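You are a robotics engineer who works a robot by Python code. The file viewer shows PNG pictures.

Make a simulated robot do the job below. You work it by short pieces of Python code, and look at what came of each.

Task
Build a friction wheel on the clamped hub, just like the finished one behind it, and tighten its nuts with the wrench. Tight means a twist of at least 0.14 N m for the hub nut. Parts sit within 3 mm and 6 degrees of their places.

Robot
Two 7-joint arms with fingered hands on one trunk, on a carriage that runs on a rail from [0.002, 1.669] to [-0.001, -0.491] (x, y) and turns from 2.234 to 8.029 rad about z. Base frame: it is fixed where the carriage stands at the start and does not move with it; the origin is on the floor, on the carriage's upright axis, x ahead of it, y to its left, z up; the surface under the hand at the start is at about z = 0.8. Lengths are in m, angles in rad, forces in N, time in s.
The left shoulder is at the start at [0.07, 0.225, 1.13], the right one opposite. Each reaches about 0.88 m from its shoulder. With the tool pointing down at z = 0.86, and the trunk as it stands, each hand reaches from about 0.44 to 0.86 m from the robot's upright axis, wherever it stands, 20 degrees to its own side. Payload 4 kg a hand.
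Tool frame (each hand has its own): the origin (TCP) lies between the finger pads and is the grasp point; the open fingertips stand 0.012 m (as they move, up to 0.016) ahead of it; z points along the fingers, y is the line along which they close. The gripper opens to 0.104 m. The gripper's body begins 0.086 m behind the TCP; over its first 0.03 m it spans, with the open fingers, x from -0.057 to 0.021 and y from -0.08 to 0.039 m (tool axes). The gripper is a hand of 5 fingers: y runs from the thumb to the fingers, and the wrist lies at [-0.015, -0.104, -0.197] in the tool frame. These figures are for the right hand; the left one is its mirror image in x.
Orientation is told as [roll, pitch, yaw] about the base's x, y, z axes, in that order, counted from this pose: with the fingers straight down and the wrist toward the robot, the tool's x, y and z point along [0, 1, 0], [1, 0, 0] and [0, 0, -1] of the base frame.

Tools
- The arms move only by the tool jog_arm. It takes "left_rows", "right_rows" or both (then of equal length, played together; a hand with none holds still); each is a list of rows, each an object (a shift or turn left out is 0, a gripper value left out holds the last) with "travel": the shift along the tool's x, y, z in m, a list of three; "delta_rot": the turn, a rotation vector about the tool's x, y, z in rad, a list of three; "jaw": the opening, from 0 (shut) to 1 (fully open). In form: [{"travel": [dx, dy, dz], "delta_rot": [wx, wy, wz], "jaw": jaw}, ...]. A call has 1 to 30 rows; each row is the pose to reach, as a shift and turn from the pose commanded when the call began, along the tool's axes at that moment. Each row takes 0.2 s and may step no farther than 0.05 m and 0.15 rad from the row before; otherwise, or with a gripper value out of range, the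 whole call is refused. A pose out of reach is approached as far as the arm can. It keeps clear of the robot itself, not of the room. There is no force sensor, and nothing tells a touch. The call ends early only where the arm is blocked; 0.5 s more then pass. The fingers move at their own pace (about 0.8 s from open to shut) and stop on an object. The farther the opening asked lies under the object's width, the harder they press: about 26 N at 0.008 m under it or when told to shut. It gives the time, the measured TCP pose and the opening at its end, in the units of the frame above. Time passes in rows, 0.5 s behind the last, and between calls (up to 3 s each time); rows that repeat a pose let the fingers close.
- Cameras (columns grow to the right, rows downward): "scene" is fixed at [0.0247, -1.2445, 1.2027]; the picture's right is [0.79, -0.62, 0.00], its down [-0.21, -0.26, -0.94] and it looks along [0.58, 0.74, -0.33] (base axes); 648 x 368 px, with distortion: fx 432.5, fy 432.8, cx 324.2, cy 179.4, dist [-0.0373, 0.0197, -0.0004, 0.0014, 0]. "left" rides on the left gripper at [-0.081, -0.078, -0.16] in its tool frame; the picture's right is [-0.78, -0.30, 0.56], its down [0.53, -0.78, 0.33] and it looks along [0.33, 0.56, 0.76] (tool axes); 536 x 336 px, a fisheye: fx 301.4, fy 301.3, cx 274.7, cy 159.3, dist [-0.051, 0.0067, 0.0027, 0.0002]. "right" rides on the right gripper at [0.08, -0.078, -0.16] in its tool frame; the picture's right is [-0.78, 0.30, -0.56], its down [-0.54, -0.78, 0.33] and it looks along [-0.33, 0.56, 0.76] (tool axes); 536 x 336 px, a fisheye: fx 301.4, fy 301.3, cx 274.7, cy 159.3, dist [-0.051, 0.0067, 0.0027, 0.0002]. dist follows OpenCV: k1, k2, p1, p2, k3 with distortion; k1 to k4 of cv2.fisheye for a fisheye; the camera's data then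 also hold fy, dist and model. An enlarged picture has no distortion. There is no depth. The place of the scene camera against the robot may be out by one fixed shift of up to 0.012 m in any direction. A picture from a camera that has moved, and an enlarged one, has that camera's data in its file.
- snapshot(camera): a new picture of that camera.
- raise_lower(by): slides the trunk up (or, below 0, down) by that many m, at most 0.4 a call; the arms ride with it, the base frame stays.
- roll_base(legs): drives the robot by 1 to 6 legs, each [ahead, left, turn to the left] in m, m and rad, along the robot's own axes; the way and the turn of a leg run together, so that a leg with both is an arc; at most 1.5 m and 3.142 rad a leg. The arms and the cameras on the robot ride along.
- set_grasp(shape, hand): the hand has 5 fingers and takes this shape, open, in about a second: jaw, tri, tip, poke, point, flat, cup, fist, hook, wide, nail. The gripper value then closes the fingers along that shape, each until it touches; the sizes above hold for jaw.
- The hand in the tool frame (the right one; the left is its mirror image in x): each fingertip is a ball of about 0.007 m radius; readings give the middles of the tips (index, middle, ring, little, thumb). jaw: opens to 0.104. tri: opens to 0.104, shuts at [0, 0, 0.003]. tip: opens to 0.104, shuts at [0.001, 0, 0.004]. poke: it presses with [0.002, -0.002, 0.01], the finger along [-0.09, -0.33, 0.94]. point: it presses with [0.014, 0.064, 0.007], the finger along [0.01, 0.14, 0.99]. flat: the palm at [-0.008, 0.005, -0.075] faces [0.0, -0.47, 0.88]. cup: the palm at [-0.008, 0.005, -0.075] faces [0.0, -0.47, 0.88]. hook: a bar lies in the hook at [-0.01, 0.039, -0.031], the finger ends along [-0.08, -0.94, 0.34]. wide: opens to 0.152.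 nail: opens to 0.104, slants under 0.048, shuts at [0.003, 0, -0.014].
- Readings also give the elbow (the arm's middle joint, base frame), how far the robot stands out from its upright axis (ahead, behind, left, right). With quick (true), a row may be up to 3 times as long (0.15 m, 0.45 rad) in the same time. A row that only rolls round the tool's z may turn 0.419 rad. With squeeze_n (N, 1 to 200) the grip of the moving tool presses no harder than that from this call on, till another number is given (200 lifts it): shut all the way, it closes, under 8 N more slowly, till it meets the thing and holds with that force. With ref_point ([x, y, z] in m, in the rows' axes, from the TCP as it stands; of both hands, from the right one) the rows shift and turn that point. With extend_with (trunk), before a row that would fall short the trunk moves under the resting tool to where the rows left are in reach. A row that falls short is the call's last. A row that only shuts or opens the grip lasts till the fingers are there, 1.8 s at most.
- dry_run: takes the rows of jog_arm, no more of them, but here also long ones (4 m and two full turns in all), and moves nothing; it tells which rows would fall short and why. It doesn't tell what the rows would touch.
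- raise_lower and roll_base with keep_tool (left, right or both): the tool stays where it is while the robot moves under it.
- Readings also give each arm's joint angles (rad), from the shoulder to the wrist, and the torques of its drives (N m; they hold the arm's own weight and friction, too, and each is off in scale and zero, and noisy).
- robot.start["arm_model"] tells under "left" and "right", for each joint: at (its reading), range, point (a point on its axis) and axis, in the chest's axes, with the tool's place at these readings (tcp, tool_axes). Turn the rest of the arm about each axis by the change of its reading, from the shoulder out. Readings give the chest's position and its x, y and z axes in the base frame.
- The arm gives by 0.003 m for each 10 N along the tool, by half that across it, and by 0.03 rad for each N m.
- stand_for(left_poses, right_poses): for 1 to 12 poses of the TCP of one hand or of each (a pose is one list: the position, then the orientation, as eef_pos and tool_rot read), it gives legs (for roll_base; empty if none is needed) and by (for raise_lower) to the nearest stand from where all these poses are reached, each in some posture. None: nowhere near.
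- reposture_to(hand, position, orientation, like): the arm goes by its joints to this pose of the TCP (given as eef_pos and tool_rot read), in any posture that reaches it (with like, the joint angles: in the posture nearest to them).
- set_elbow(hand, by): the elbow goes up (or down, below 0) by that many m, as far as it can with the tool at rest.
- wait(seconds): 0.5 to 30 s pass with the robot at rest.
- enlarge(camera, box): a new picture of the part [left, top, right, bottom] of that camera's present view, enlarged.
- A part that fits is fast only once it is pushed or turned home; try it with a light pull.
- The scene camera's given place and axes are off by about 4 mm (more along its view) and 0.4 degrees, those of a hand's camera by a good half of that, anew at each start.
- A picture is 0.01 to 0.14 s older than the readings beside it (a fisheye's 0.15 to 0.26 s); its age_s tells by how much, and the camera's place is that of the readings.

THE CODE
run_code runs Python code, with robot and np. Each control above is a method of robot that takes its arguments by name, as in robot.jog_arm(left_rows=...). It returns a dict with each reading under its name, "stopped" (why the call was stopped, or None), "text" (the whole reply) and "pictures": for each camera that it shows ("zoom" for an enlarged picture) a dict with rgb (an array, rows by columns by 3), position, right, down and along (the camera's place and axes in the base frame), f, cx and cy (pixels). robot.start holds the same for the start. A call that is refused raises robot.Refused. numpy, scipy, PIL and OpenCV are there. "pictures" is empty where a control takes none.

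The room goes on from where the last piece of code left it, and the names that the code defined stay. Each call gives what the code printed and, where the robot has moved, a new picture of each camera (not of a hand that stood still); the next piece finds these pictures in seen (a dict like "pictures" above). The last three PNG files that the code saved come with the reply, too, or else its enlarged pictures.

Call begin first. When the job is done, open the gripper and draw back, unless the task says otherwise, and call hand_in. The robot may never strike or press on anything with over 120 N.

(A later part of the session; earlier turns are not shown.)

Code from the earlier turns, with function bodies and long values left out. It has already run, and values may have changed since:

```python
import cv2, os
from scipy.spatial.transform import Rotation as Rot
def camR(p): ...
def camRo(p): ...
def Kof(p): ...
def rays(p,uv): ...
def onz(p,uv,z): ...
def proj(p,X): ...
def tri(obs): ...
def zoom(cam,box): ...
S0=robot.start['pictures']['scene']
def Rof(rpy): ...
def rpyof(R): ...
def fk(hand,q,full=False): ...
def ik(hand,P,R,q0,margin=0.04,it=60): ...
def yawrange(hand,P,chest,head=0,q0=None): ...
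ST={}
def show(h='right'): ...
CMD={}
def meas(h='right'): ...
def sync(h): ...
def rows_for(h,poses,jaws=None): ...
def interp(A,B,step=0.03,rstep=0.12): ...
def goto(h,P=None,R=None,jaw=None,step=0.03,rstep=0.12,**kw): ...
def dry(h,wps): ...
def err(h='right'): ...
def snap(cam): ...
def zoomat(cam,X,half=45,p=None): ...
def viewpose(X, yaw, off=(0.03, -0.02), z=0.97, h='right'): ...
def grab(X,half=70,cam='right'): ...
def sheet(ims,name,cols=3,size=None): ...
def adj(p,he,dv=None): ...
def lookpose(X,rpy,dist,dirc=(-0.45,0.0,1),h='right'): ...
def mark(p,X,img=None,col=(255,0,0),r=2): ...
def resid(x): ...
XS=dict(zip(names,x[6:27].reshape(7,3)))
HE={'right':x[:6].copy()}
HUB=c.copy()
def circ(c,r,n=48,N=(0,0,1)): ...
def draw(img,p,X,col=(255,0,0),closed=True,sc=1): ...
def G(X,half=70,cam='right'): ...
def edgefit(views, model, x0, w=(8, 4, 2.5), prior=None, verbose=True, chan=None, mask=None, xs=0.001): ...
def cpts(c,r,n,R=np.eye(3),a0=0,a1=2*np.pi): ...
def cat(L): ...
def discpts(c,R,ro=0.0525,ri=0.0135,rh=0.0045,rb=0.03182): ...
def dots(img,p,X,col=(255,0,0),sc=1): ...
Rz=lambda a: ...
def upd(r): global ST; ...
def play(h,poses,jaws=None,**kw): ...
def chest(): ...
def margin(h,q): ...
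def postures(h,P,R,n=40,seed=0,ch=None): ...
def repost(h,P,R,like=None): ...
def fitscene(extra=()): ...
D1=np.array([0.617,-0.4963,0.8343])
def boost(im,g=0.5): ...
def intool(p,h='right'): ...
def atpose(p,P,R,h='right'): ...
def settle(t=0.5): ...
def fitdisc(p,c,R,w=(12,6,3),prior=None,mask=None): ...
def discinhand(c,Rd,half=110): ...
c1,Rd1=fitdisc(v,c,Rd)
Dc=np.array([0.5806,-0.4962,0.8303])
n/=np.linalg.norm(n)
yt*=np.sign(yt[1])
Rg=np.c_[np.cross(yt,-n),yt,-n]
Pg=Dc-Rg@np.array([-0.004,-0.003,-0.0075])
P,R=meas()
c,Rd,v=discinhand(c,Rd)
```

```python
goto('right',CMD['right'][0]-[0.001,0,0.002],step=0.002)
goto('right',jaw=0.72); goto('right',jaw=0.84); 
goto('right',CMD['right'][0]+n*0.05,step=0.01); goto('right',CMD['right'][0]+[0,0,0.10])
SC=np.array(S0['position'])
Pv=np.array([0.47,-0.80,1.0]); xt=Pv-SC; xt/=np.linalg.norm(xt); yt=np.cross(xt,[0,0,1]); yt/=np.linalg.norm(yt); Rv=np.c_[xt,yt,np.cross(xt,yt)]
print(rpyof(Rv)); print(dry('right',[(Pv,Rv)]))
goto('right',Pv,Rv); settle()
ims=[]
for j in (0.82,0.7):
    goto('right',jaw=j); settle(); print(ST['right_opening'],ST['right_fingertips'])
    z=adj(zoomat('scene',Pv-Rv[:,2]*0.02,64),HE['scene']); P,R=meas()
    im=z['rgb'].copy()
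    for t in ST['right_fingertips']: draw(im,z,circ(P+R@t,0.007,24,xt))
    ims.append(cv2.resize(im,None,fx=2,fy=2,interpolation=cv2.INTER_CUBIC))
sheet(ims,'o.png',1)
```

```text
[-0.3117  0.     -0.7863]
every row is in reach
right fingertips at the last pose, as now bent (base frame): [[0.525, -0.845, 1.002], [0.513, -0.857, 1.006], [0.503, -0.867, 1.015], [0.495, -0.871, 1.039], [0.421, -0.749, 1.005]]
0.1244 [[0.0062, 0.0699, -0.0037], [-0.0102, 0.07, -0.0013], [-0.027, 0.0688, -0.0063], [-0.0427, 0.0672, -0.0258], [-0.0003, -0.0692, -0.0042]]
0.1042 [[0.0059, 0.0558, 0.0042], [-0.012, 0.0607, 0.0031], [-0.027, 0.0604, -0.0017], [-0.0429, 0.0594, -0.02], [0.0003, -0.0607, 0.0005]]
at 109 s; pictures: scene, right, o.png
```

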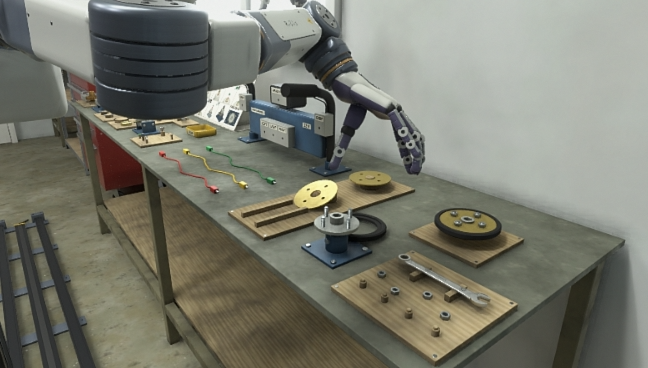

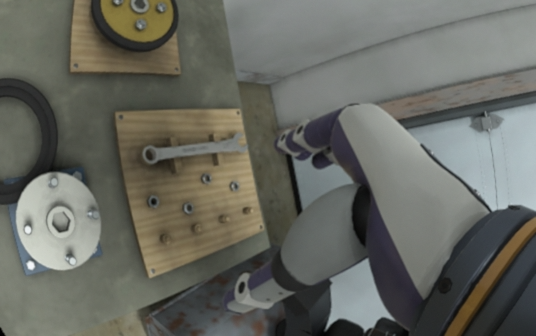

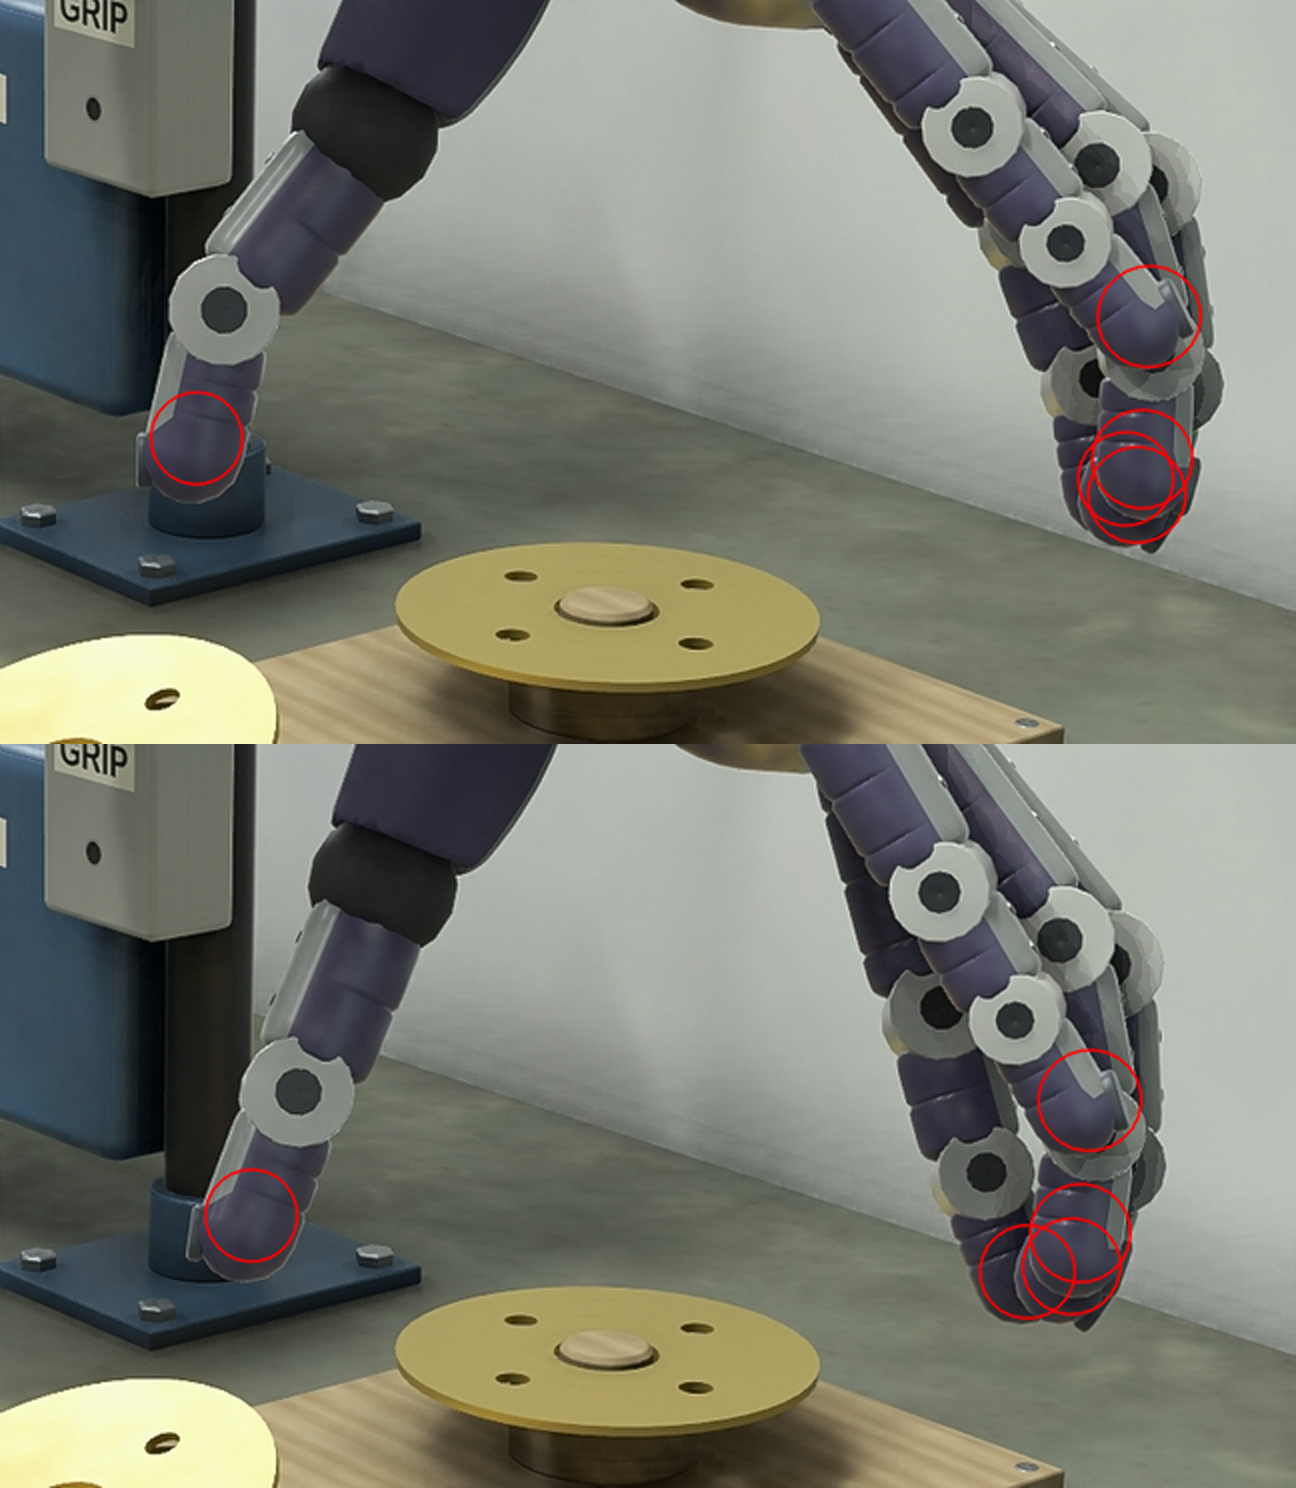

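```python
goto('right',jaw=0.85)
P,R=viewpose(D1+[-0.03,0,0],0,(0.09,0),0.95); goto('right',P,R); settle(1); show()
v=G(D1+[-0.03,0,-0.01],80); zs=adj(zoomat('scene',D1+[-0.03,0,0],54),HE['scene'])
c1,Rd1=fitdisc(v,Dc+[0.002,0,0],Rd1,w=(20,10,5,3)); print(c1,Rd1[:,2],Rot.from_matrix(Rd1).as_euler('xyz'))
c2,Rd2=fitdisc(zs,c1,Rd1); print(c2,Rd2[:,2],Rot.from_matrix(Rd2).as_euler('xyz'))
DP=lambda c,R:discpts(c,R,0.053,0.0133,0.0042)[0]
sheet([dots(v['rgb'].copy(),v,DP(c1,Rd1)),dots(zs['rgb'].copy(),zs,DP(c2,Rd2))],'o.png',2)
```

```text
right pos [0.5757, -0.5741, 0.9489] rot [-0.001, 0.001, -0.001] open 0.1307 q [0.867, 1.0, -0.922, 1.902, 0.789, -1.244, 0.801] t 113.1
n 240 med 0.24 inl 1.0
[ 0.5853 -0.494   0.8304] [-0.3756  0.0257  0.9264] [ 0.0023 -0.386  -0.0744]
n 236 med 0.24 inl 0.99
[ 0.5828 -0.4971  0.8312] [-0.3792  0.0263  0.9249] [ 0.0015 -0.3899 -0.0732]
at 113 s; pictures: scene, right, o.png
```

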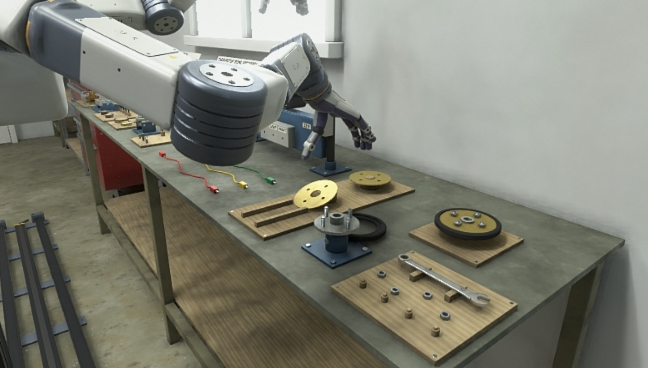

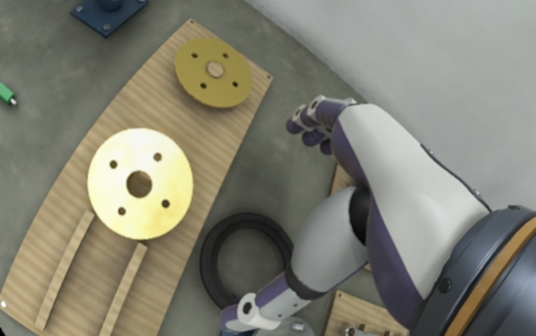

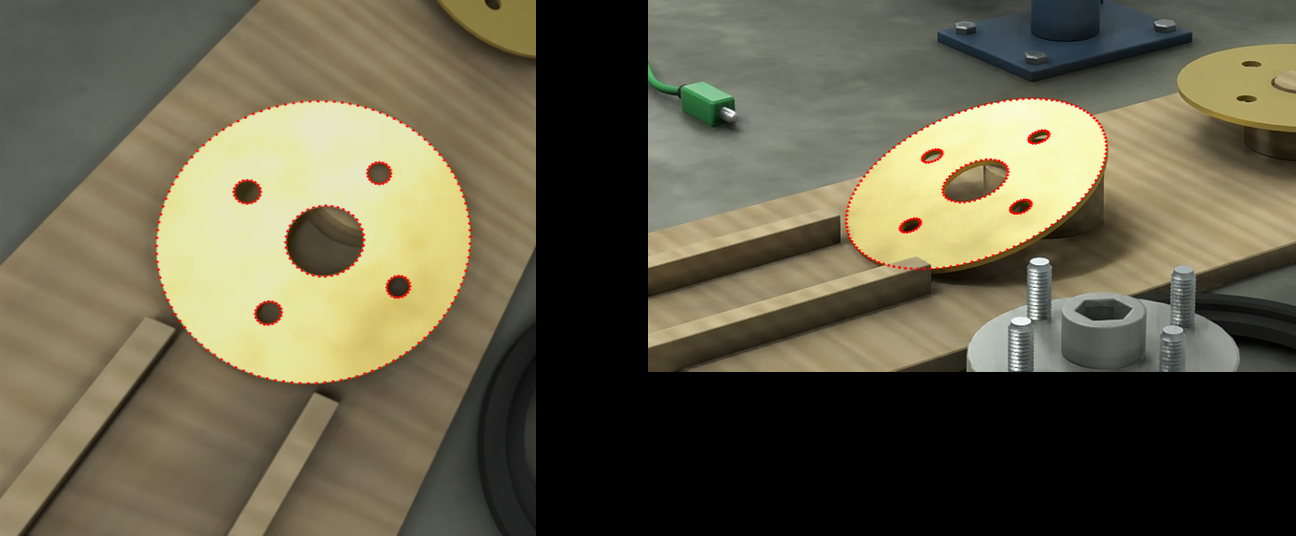

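```python
Dc=np.array([0.5845,-0.495,0.8307]); n=np.array([-0.377,0.026,0.926]); n/=np.linalg.norm(n)
def rimgrasp(Dc,n,g,theta,ct):
    g=g-n*(g@n); g/=np.linalg.norm(g)
    y=g*np.cos(theta)+n*np.sin(theta); z=-n*np.cos(theta)+g*np.sin(theta); R=np.c_[np.cross(y,z),y,z]
    return Dc-R@np.array(ct),R
hh=np.cross([0,0,1],n); hh/=np.linalg.norm(hh); hh*=np.sign(hh[1]); uu=np.cross(hh,n); uu*=np.sign(uu[2])
TIPS=([0.006,0.057,0.004],[-0.011,0.056,0.004],[-0.028,0.054,0.001],[0,-0.061,0.003],[0.006,0.07,-0.003],[0,-0.07,-0.002])
for phi in (0,10,15,20,25):
    Pg,Rg=rimgrasp(Dc,n,hh*np.cos(np.radians(phi))-uu*np.sin(np.radians(phi)),np.radians(9),[-0.005,-0.002,-0.0105])
    print(phi,Pg,rpyof(Rg),[round((Pg+Rg@t)[2]-0.007,4) for t in TIPS])
Pg,Rg=rimgrasp(Dc,n,hh*np.cos(np.radians(17))-uu*np.sin(np.radians(17)),np.radians(9),[-0.005,-0.002,-0.0105])
print([(Pg+Rg@t).round(3) for t in TIPS])
print(dry('right',[(Pg+n*0.1,Rg),(Pg,Rg),(Pg+[0,0,0.1],Rg)]))
```

```text
0 [ 0.5839 -0.4913  0.8195] [-0.3918 -0.1453  1.5617] [np.float64(0.8148), np.float64(0.8211), np.float64(0.83), np.float64(0.8009), np.float64(0.8231), np.float64(0.8042)]
10 [ 0.5833 -0.4922  0.8193] [-0.3826 -0.0801  1.7223] [np.float64(0.8109), np.float64(0.8172), np.float64(0.8261), np.float64(0.8046), np.float64(0.8184), np.float64(0.8085)]
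15 [ 0.5831 -0.4927  0.8192] [-0.3741 -0.0483  1.8026] [np.float64(0.8091), np.float64(0.8152), np.float64(0.8241), np.float64(0.8065), np.float64(0.8162), np.float64(0.8107)]
20 [ 0.5829 -0.4932  0.8191] [-0.363  -0.0172  1.883 ] [np.float64(0.8073), np.float64(0.8133), np.float64(0.8221), np.float64(0.8083), np.float64(0.814), np.float64(0.8128)]
25 [ 0.5828 -0.4937  0.8191] [-0.3495  0.0129  1.9638] [np.float64(0.8056), np.float64(0.8114), np.float64(0.8201), np.float64(0.8101), np.float64(0.812), np.float64(0.8149)]
[array([ 0.564, -0.439,  0.815]), array([ 0.58 , -0.436,  0.821]), array([ 0.595, -0.434,  0.83 ]), array([ 0.6  , -0.551,  0.814]), array([ 0.558, -0.427,  0.822]), array([ 0.601, -0.561,  0.819])]
every row is in reach
right fingertips at the last pose, as now bent (base frame): [[0.557, -0.426, 0.924], [0.573, -0.421, 0.929], [0.586, -0.418, 0.938], [0.595, -0.421, 0.963], [0.6, -0.563, 0.922]]
at 113 s; pictures: scene
```

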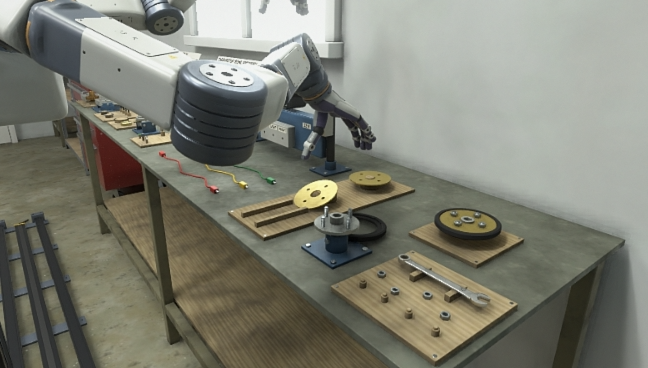

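```python
ct=np.array([-0.005,-0.002,-0.0095])
Pg,Rg=rimgrasp(Dc,n,hh*np.cos(np.radians(19))-uu*np.sin(np.radians(19)),np.radians(9),ct)
goto('right',Pg+n*0.1,Rg,jaw=0.84); goto('right',Pg+n*0.04,Rg,step=0.015); settle(); show(); print(err())
P,R=meas(); c,Rd,v=discinhand(R.T@(Dc-P),R.T@Rd1); print('expected',R.T@(Dc-P),Rd[:,2])
goto('right',CMD['right'][0]+Rg@(c-ct),step=0.007); settle(); print(err())
def rimz(c,Rd):
    nn=Rd[:,2]; f=lambda x,y:c[2]-(nn[0]*(x-c[0])+nn[1]*(y-c[1]))/nn[2]
    return 'rim top z at thumb %.4f index %.4f ring %.4f'%(f(0,c[1]-0.052),f(0.005,c[1]+0.051),f(-0.025,c[1]+0.048))
goto('right',jaw=0.77); print(ST['right_fingertips'])
r=goto('right',jaw=0.58,squeeze_n=15); settle(1.0); show(); print(err(),ST['right_fingertips'])
c,Rd,v=discinhand(ct,Rd); print(Rd[:,2],rimz(c,Rd))
sheet([dots(v['rgb'].copy(),intool(v),DP(c,Rd)),zoomat('scene',Dc+[0,0,0.02],54)['rgb']],'o.png',2)
```

```text
right pos [0.567, -0.4904, 0.8566] rot [-0.367, -0.021, 1.866] open 0.127 q [0.864, 0.827, -1.04, 1.461, 1.775, -1.079, -1.656] t 118.6
(array([-0.5466,  1.7818, -0.5249]), array([-0.0018, -0.0022, -0.001 ]))
n 189 med 0.23 inl 0.92
disc in tool [-0.0051 -0.0102  0.0297] [ 0.1052 -0.1529  1.9032]
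expected [-0.0052 -0.01    0.0295] [ 0.0022  0.1581 -0.9874]
(array([ 0.1355,  0.5709, -0.2079]), array([-0.0021, -0.0012, -0.0009]))
[[0.0062, 0.0652, -0.0011], [-0.011, 0.0654, 0.0015], [-0.0271, 0.0659, -0.0026], [-0.0429, 0.0632, -0.0234], [-0.0005, -0.0667, -0.0028]]
right pos [0.5831, -0.4968, 0.8212] rot [-0.366, -0.019, 1.866] open 0.0976 q [0.841, 0.754, -1.037, 1.314, 1.777, -1.075, -1.763] t 124.4
(array([-0.0645, -1.7291,  0.7921]), array([-0.004 , -0.0018, -0.0009])) [[0.0063, 0.0593, 0.0025], [-0.011, 0.0577, 0.0041], [-0.0275, 0.0546, 0.0005], [-0.0416, 0.0499, -0.0153], [0.001, -0.0561, 0.0021]]
n 144 med 0.18 inl 0.91
disc in tool [-0.0035  0.0017 -0.0083] [ 0.0801 -0.1222  1.9205]
[ 0.0036  0.1242 -0.9922] rim top z at thumb -0.0148 index -0.0019 ring -0.0024
at 124 s; pictures: scene, right, o.png
```

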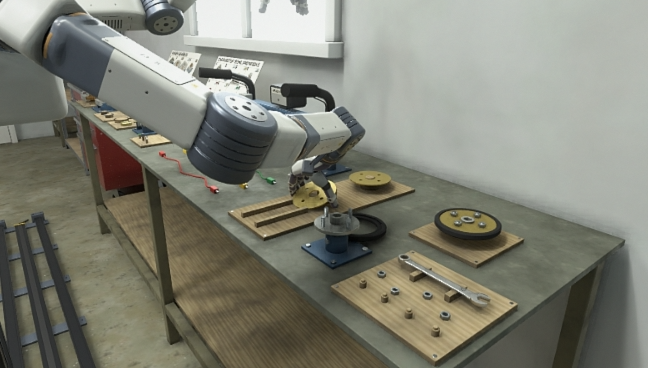

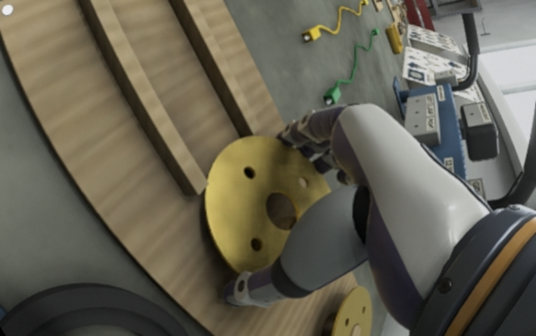

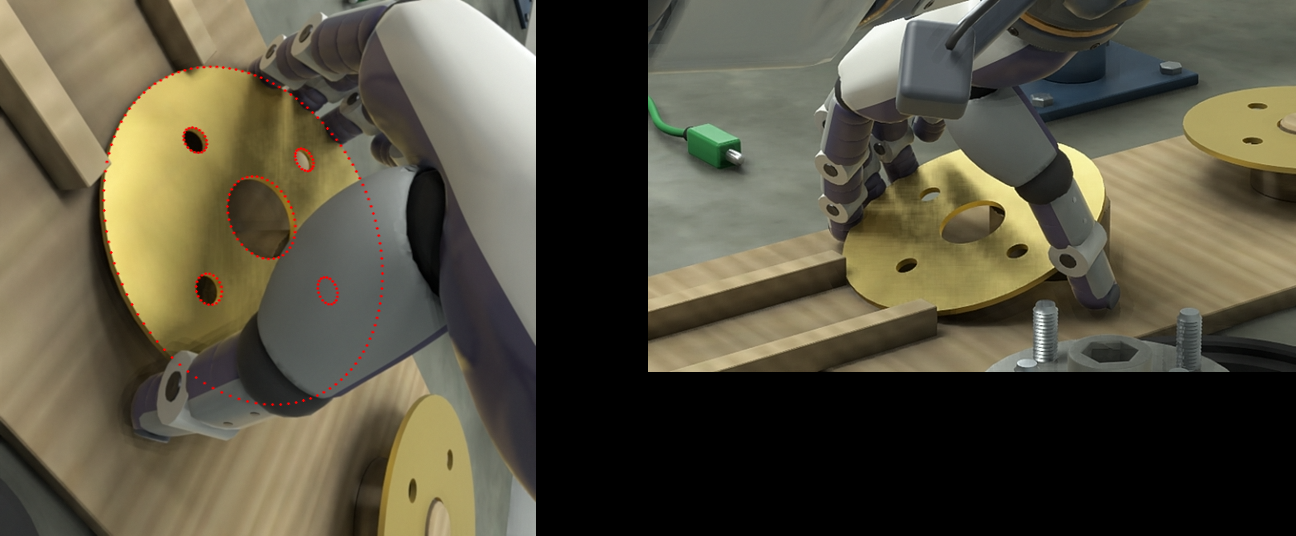

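```python
for k in range(4):
    goto('right',CMD['right'][0]+[0.0007,0,0.003],step=0.002); settle()
    c,Rd,v=discinhand(c,Rd); print(rimz(c,Rd),ST['right_fingertips'][0],ST['right_fingertips'][4],err()[0])
    if c[2]>-0.004: break
sheet([dots(v['rgb'].copy(),intool(v),DP(c,Rd)),zoomat('scene',Dc+[0,0,0.02],54)['rgb']],'o.png',2)
```

```text
n 142 med 0.18 inl 0.9
disc in tool [-0.0038  0.0018 -0.0078] [ 0.0513 -0.1428  1.911 ]
rim top z at thumb -0.0143 index -0.0011 ring -0.0025 [0.006, 0.059, 0.0017] [0.0001, -0.057, 0.0022] [ 1.9355  1.0709 -0.6079]
n 149 med 0.23 inl 0.87
disc in tool [-0.0036  0.0018 -0.0078] [ 0.0359 -0.1555  1.9066]
rim top z at thumb -0.0143 index -0.0009 ring -0.0029 [0.0069, 0.0594, 0.002] [0.0001, -0.057, 0.0022] [ 0.6355 -1.7291 -1.3079]
n 148 med 0.19 inl 0.91
disc in tool [-0.0035  0.0012 -0.008 ] [ 0.0423 -0.1599  1.9107]
rim top z at thumb -0.0148 index -0.0008 ring -0.0027 [0.0064, 0.058, 0.0011] [0.0004, -0.058, 0.0012] [ 0.0355 -0.9291 -1.2079]
n 150 med 0.24 inl 0.91
disc in tool [-0.0037  0.0008 -0.0078] [ 0.0465 -0.1572  1.9113]
rim top z at thumb -0.0146 index -0.0006 ring -0.0024 [0.0064, 0.058, 0.0011] [0.0004, -0.058, 0.0012] [ 0.0355  0.5709 -0.2079]
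at 130 s; pictures: scene, right, o.png
```

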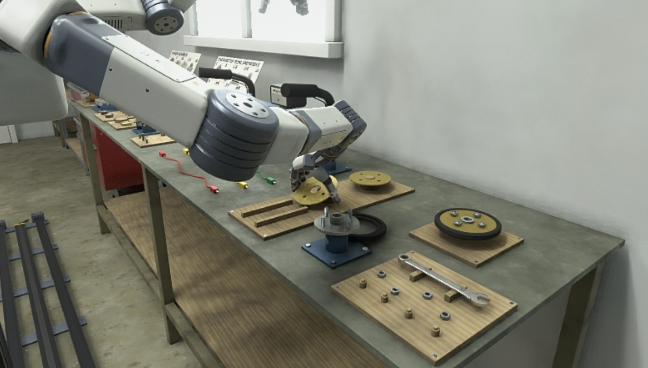

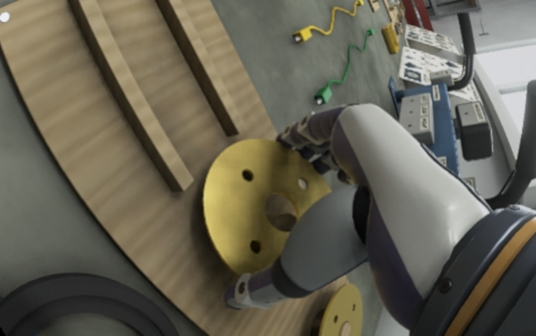

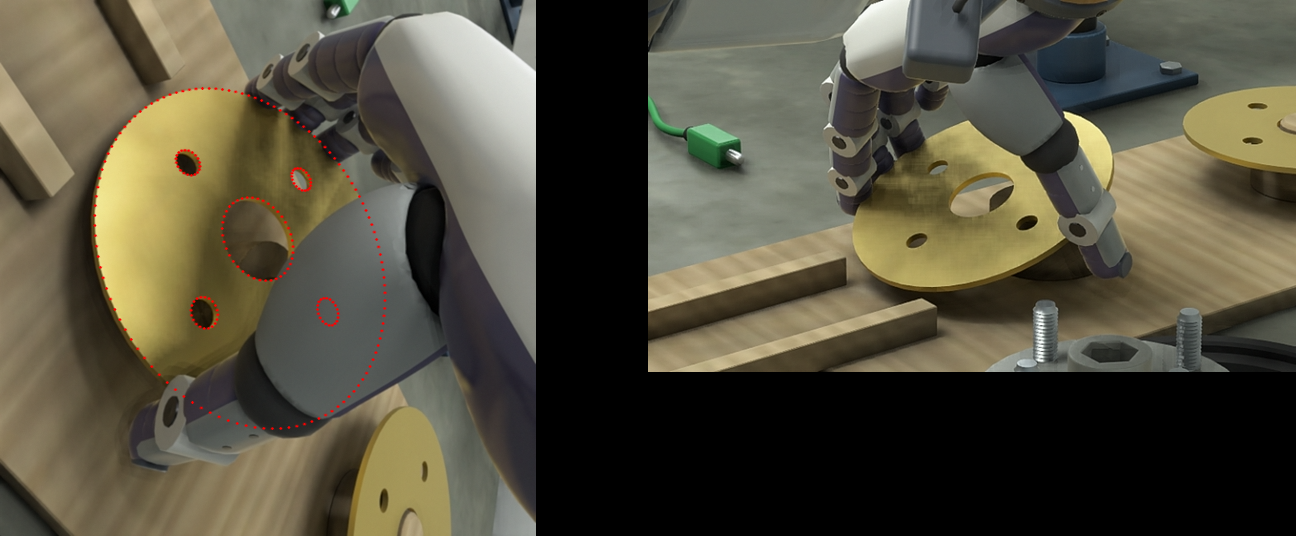

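```python
def toolfor(c,Rd,X,yawd):
    R=Rz(yawd)@Rd.T
    return np.array(X)-R@c,R
goto('right',CMD['right'][0]+[0,0,0.085],step=0.012); settle()
c,Rd,v=discinhand(c,Rd); print(rimz(c,Rd))
P,R=toolfor(c,Rd,HUB+[0,0,0.045],-np.pi/2); print(P,rpyof(R)); print(dry('right',[(P,R),(P-[0,0,0.06],R)]))
assert abs(rpyof(R)[2]-0.33)<0.2
goto('right',P,R,step=0.012,rstep=0.07); settle()
c,Rd,v=discinhand(c,Rd); print(rimz(c,Rd))
P,R=toolfor(c,Rd,HUB+[0,0,0.014],-np.pi/2); goto('right',P,R,step=0.008); settle(1); show(); print(err())
c,Rd,v=discinhand(c,Rd); print(rimz(c,Rd)); zs=adj(zoomat('scene',HUB+[0,0,0.0],54),HE['scene'])
sheet([cv2.resize(dots(dots(v['rgb'].copy(),intool(v),DP(c,Rd)),v,np.vstack([circ(XS[k],0.003,12) for k in 'ABCD']),(0,0,255)),None,fx=1.4,fy=1.4),zs['rgb']],'o.png',2)
```

```text
n 145 med 0.19 inl 0.92
disc in tool [-0.0039  0.0009 -0.0074] [ 0.0412 -0.155   1.9108]
rim top z at thumb -0.0140 index -0.0004 ring -0.0022
[ 0.4862 -0.6869  0.9147] [ 0.0478 -0.1284  0.3403]
every row is in reach
right fingertips at the last pose, as now bent (base frame): [[0.538, -0.662, 0.861], [0.543, -0.678, 0.858], [0.546, -0.694, 0.86], [0.547, -0.711, 0.875], [0.432, -0.706, 0.846]]
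n 142 med 0.25 inl 0.86
disc in tool [-0.0041  0.0007 -0.0076] [ 0.0393 -0.1654  1.9116]
rim top z at thumb -0.0144 index -0.0001 ring -0.0022
right pos [0.4874, -0.6864, 0.8852] rot [0.056, -0.133, 0.34] open 0.0976 q [0.569, 1.499, -1.035, 1.892, 1.325, -0.374, 0.115] t 140.2
(array([1.0888, 0.1528, 1.5475]), array([ 0.0011,  0.0023, -0.0008]))
n 147 med 0.25 inl 0.83
disc in tool [-0.004   0.0007 -0.0076] [ 0.0342 -0.1702  1.9084]
rim top z at thumb -0.0145 index -0.0001 ring -0.0023
at 140 s; pictures: scene, right, o.png
```

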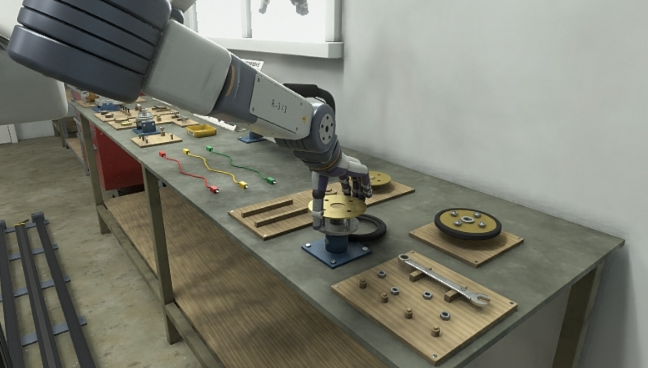

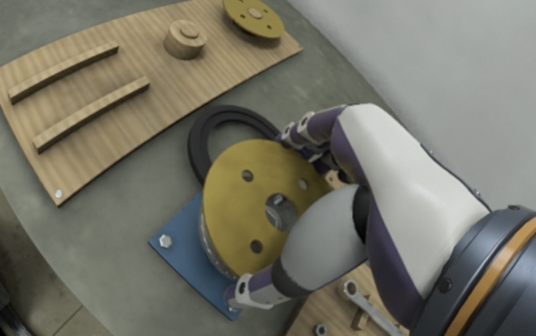

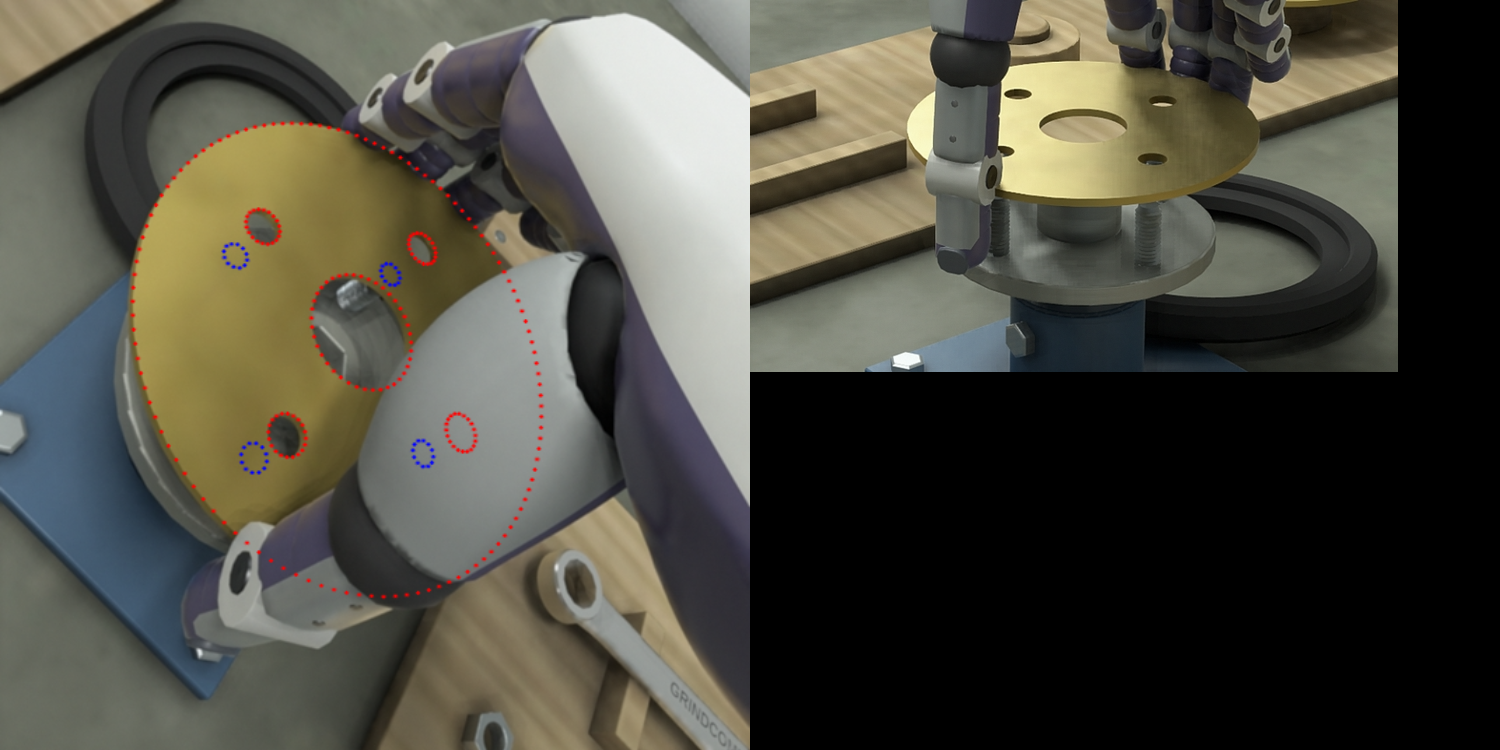

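```python
P,R=meas(); cw,Rw=P+R@c,R@Rd
print('by readings',(cw-HUB)*1000,Rot.from_matrix(Rw@Rz(np.pi/2)).as_rotvec())
cw2,Rw2=fitdisc(v,cw,Rw); print('right cam',(cw2-HUB)*1000,Rot.from_matrix(Rw2@Rz(np.pi/2)).as_rotvec())
cw3,Rw3=fitdisc(zs,cw,Rw); print('scene',(cw3-HUB)*1000,Rot.from_matrix(Rw3@Rz(np.pi/2)).as_rotvec())
print('NL bolt predicted',proj(v,XS['NL'])*1.4, 'plate corner', onz(v,np.array([207,697])/1.4,0.805))
m=lambda x,p:discpts(x[:3],Rot.from_rotvec(x[3:]).as_matrix()@Rw,0.053,0.0133,0.0042)
x=edgefit([v,zs],m,np.r_[cw,0,0,0]); print('both',(x[:3]-HUB)*1000,Rot.from_matrix(Rot.from_rotvec(x[3:]).as_matrix()@Rw@Rz(np.pi/2)).as_rotvec())
vb=G(XS['NL']+[0.01,0,0],50)
im=dots(vb['rgb'].copy(),vb,[XS['NL']]); 
sheet([im,dots(dots(zs['rgb'].copy(),zs,DP(cw3,Rw3)),zs,np.vstack([circ(XS[k]-[0,0,0.019],0.004,12) for k in 'ABCD']),(0,0,255))],'o.png',2)
```

```text
by readings [ 1.0959  0.2281 15.6172] [-0.0049  0.001   0.0019]
n 148 med 0.22 inl 0.84
right cam [ 0.8613  0.8943 13.7081] [-0.0042 -0.0001  0.0027]
n 209 med 0.2 inl 0.93
scene [-0.0717 -1.034  14.9395] [-0.0045 -0.0018  0.0023]
NL bolt predicted [[  7.2637 431.7783]] plate corner [ 0.4398 -0.7365  0.805 ]
n 348 med 0.57 inl 0.75
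both [ 0.944   0.8035 13.9376] [-0.0046 -0.0043  0.0059]
at 140 s; pictures: o.png
```

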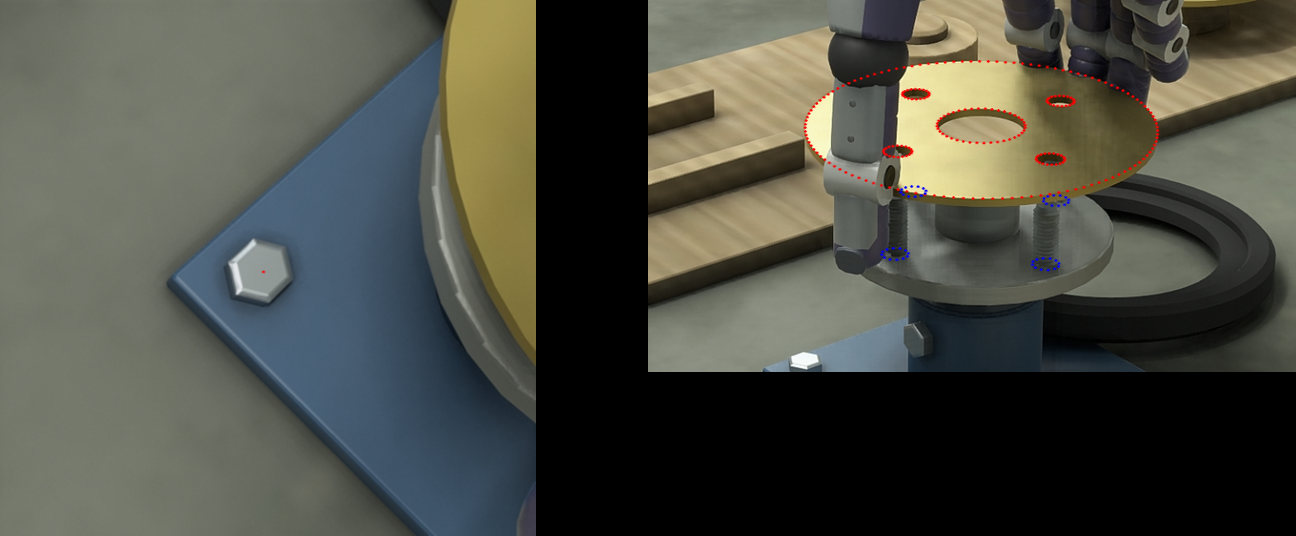

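```python
def turn(h,w,about):
    P,R=CMD[h]; Q=Rot.from_rotvec(w).as_matrix(); return about+Q@(P-about),Q@R
P,R=turn('right',[0.004,0,-0.002],cw)
goto('right',P+[-0.0008,-0.0003,-0.0112],R,step=0.004); settle(1); print(err())
def disccheck(c,Rd,k=np.pi/2):
    c,Rd,v=discinhand(c,Rd,100); zs=adj(zoomat('scene',HUB,54),HE['scene'])
    P,R=meas(); cw,Rw=P+R@c,R@Rd; f=lambda a,b:((a-HUB)*1000,Rot.from_matrix(b@Rz(k)).as_rotvec())
    print('readings',*f(cw,Rw)); print('rightcam',*f(*fitdisc(v,cw,Rw))); print('scene',*f(*fitdisc(zs,cw,Rw)))
    vz=G(cw+[0,0.012,0],55)
    sheet([cv2.resize(vz['rgb'],None,fx=1.4,fy=1.4,interpolation=cv2.INTER_CUBIC),cv2.resize(zs['rgb'][:,100:560],None,fx=1.8,fy=1.8,interpolation=cv2.INTER_CUBIC)],'o.png',2)
    return c,Rd
c,Rd=disccheck(c,Rd)
```

```text
(array([0.9805, 2.0123, 1.7309]), array([-0.0028,  0.0023,  0.0012]))
n 160 med 0.23 inl 0.91
disc in tool [-0.0041  0.0009 -0.0075] [ 0.0373 -0.166   1.9102]
readings [0.3772 1.8368 4.5535] [-0.0004  0.0012  0.0005]
n 161 med 0.23 inl 0.91
rightcam [-1.0745  1.9296  2.8652] [-0.0025  0.0012  0.0012]
n 202 med 0.2 inl 0.9
scene [-1.2226  0.1478  3.5477] [ 0.0009 -0.0013  0.0006]
at 142 s; pictures: scene, right, o.png
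```

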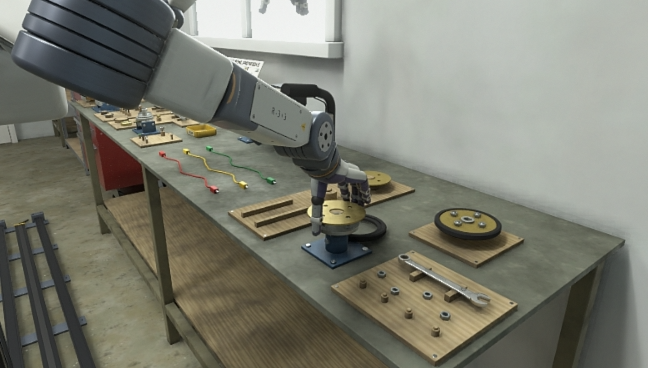

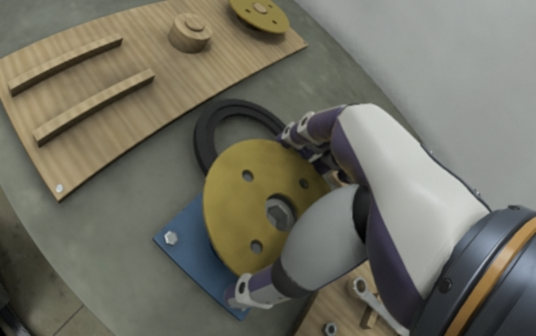

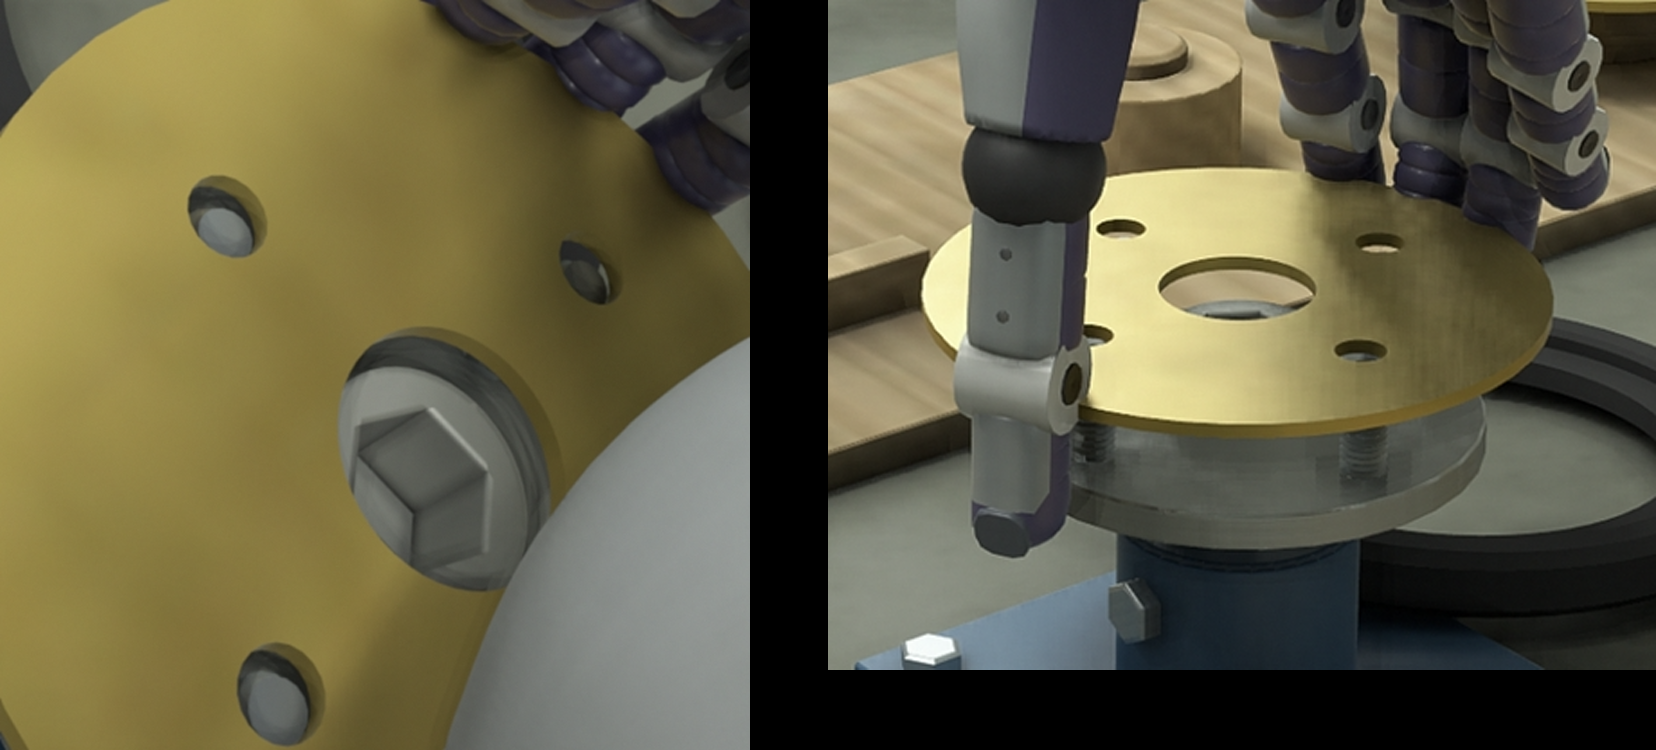

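```python
P,R=meas(); cw=P+R@c; vz=G(cw+[0,0.012,0],55)
cw2,Rw2=fitdisc(vz,cw,R@Rd,prior=lambda x:np.r_[x[3:]/0.002]); print(cw2,Rot.from_matrix(Rw2@Rz(np.pi/2)).as_rotvec())
for h_ in (0.0025,0.0035,0.0045):
    S=onz(vz,(np.array([(225,232),(278,703)])+0.5)/1.4-0.5,cw2[2]-h_)
    print(h_,(S[0]-cw2-[0,0.03182,0])*1000,(S[1]-cw2-[-0.03182,0,0])*1000)
```

```text
n 40 med 0.89 inl 0.6
[ 0.4883 -0.6892  0.8795] [-0.0007  0.0022  0.0006]
0.0025 [-1.131  -0.9439 -2.5   ] [-0.863  -0.9045 -2.5   ]
0.0035 [-0.3124 -0.9997 -3.5   ] [-0.2597 -1.1771 -3.5   ]
0.0045 [ 0.5062 -1.0555 -4.5   ] [ 0.3437 -1.4496 -4.5   ]
at 142 s; pictures: 282_zoom.png
```

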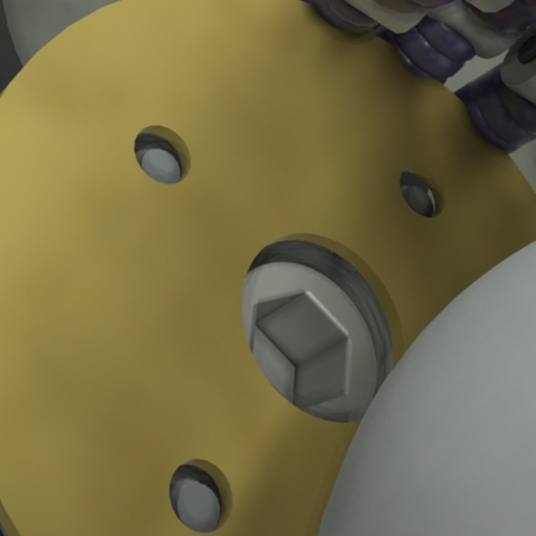

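```python
def discq(c,Rd,k=np.pi/2):
    P,R=meas(); v=G(P+R@c,100); vt=intool(v)
    m=lambda x,p:discpts(x[:3],Rot.from_rotvec(x[3:]).as_matrix()@Rd,0.053,0.0133,0.0042)
    x=edgefit([vt],m,np.r_[c,0,0,0],w=(12,6,3),verbose=False); c2,Rd2=x[:3],Rot.from_rotvec(x[3:]).as_matrix()@Rd
    zs=adj(zoomat('scene',HUB,54),HE['scene']); cw,Rw=P+R@c2,R@Rd2
    m=lambda x,p:discpts(x[:3],Rot.from_rotvec(x[3:]).as_matrix()@Rw,0.053,0.0133,0.0042)
    x3=edgefit([zs],m,np.r_[cw,0,0,0],w=(10,5,3),verbose=False)
    print('inhand',(c2*1000).round(1),'dR',x[3:].round(3),'| read',((cw-HUB)*1000).round(1),'scene',((x3[:3]-HUB)*1000).round(1),Rot.from_matrix(Rot.from_rotvec(x3[3:]).as_matrix()@Rw@Rz(k)).as_rotvec().round(3),'err',err()[0].round(1))
    return c2,Rd2,v,zs
goto('right',CMD['right'][0]+[0,-0.0012,0]); settle(); c,Rd,v,zs=discq(c,Rd); c0=c.copy()
for k in range(4):
    goto('right',CMD['right'][0]+[0,0,-0.0015]); settle(); c,Rd,v,zs=discq(c,Rd)
    if c[2]<c0[2]-0.001: break
sheet([v['rgb'],zs['rgb']],'o.png',2)
```

```text
inhand [-4.   0.9 -7.5] dR [ 0.002 -0.009  0.001] | read [0.  0.6 3.6] scene [-1.1 -1.5  4.1] [-0.007 -0.003  0.   ] err [0.7 1.9 0.7]
inhand [-4.   1.  -7.4] dR [-0.001 -0.    -0.001] | read [-0.2 -0.4  1.9] scene [-0.9 -1.4  2.3] [-0.007 -0.002  0.   ] err [0.4 0.9 0.7]
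inhand [-3.9  1.  -7.4] dR [-0.001  0.001  0.   ] | read [-0.9  0.5 -0.2] scene [-1.5 -2.1  0.9] [-0.008 -0.002 -0.001] err [-0.3  1.6  0. ]
inhand [-4.   1.  -7.3] dR [-0.002 -0.002  0.004] | read [-0.1  0.7 -0.3] scene [-1.4 -2.1 -0.7] [-0.01  -0.002  0.001] err [0.4 1.9 1.6]
inhand [-3.6  1.2 -7.6] dR [-0.006  0.012  0.   ] | read [ 0.4 -0.6 -1.5] scene [-1.9 -2.2 -1.7] [ 0.004 -0.006 -0.004] err [0.9 0.2 1.5]
at 147 s; pictures: scene, right, o.png
```

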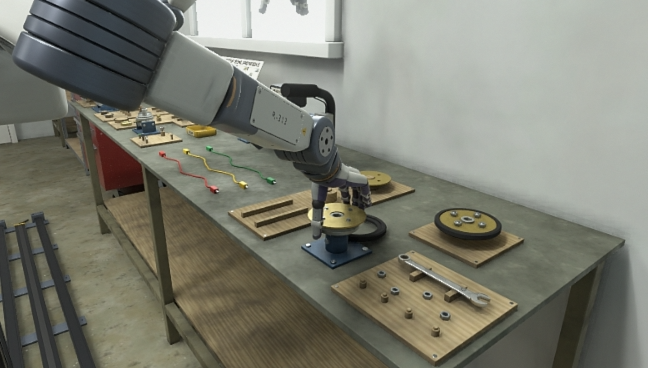

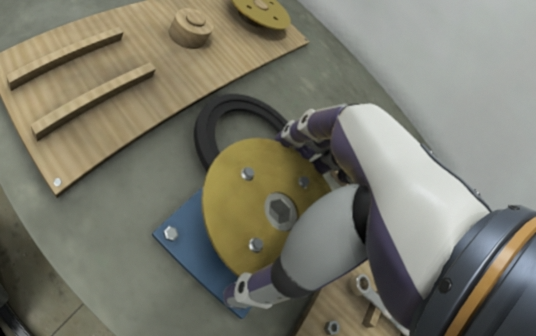

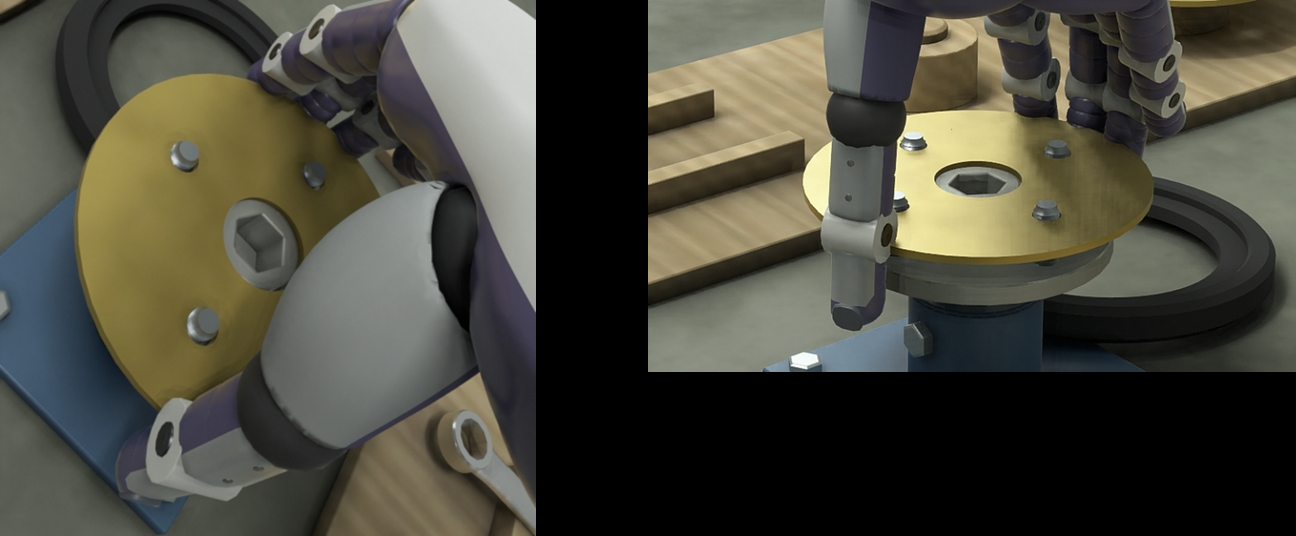

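```python
for k in range(6):
    goto('right',CMD['right'][0]+[0,0,-0.0026],step=0.0013); settle(); c,Rd,v,zs=discq(c,Rd)
    if c[2]<c0[2]-0.0012: break
sheet([v['rgb'],zs['rgb']],'o.png',2)
```

```text
inhand [-3.3  1.1 -8.1] dR [ 0.005 -0.007  0.002] | read [-1.5 -0.2 -5. ] scene [-2.  -2.1 -5.2] [-0.001 -0.006 -0.01 ] err [-0.7  0.4  0.1]
inhand [-3.4  0.7 -8.3] dR [ 0.009 -0.025 -0.008] | read [-0.6  0.9 -6.7] scene [-1.1 -1.4 -7.3] [-0.029 -0.01  -0.006] err [0.5 1.8 0.9]
inhand [-3.7  1.4 -7.3] dR [-0.009  0.004 -0.004] | read [ -0.3   0.6 -10.8] scene [-2.1 -2.2 -9.6] [-0.025 -0.01  -0.002] err [-0.   1.4  0.3]
inhand [-3.5  1.3 -7.4] dR [0.    0.003 0.006] | read [  0.    0.8 -13.6] scene [ -1.9  -2.2 -12.6] [-0.025 -0.008 -0.006] err [0.5 1.4 0. ]
inhand [-3.3  1.2 -7.6] dR [0.001 0.024 0.006] | read [ -0.7   0.5 -15.4] scene [ -1.4  -2.3 -14.9] [ 0.002  0.001 -0.008] err [-0.1  1.   0.6]
inhand [-3.8  1.4 -7.9] dR [ 0.001  0.001 -0.003] | read [  0.8   0.6 -15.6] scene [ -1.5  -2.2 -14.9] [ 0.002  0.002 -0.004] err [1.1 1.5 2.7]
at 155 s; pictures: scene, right, o.png
```

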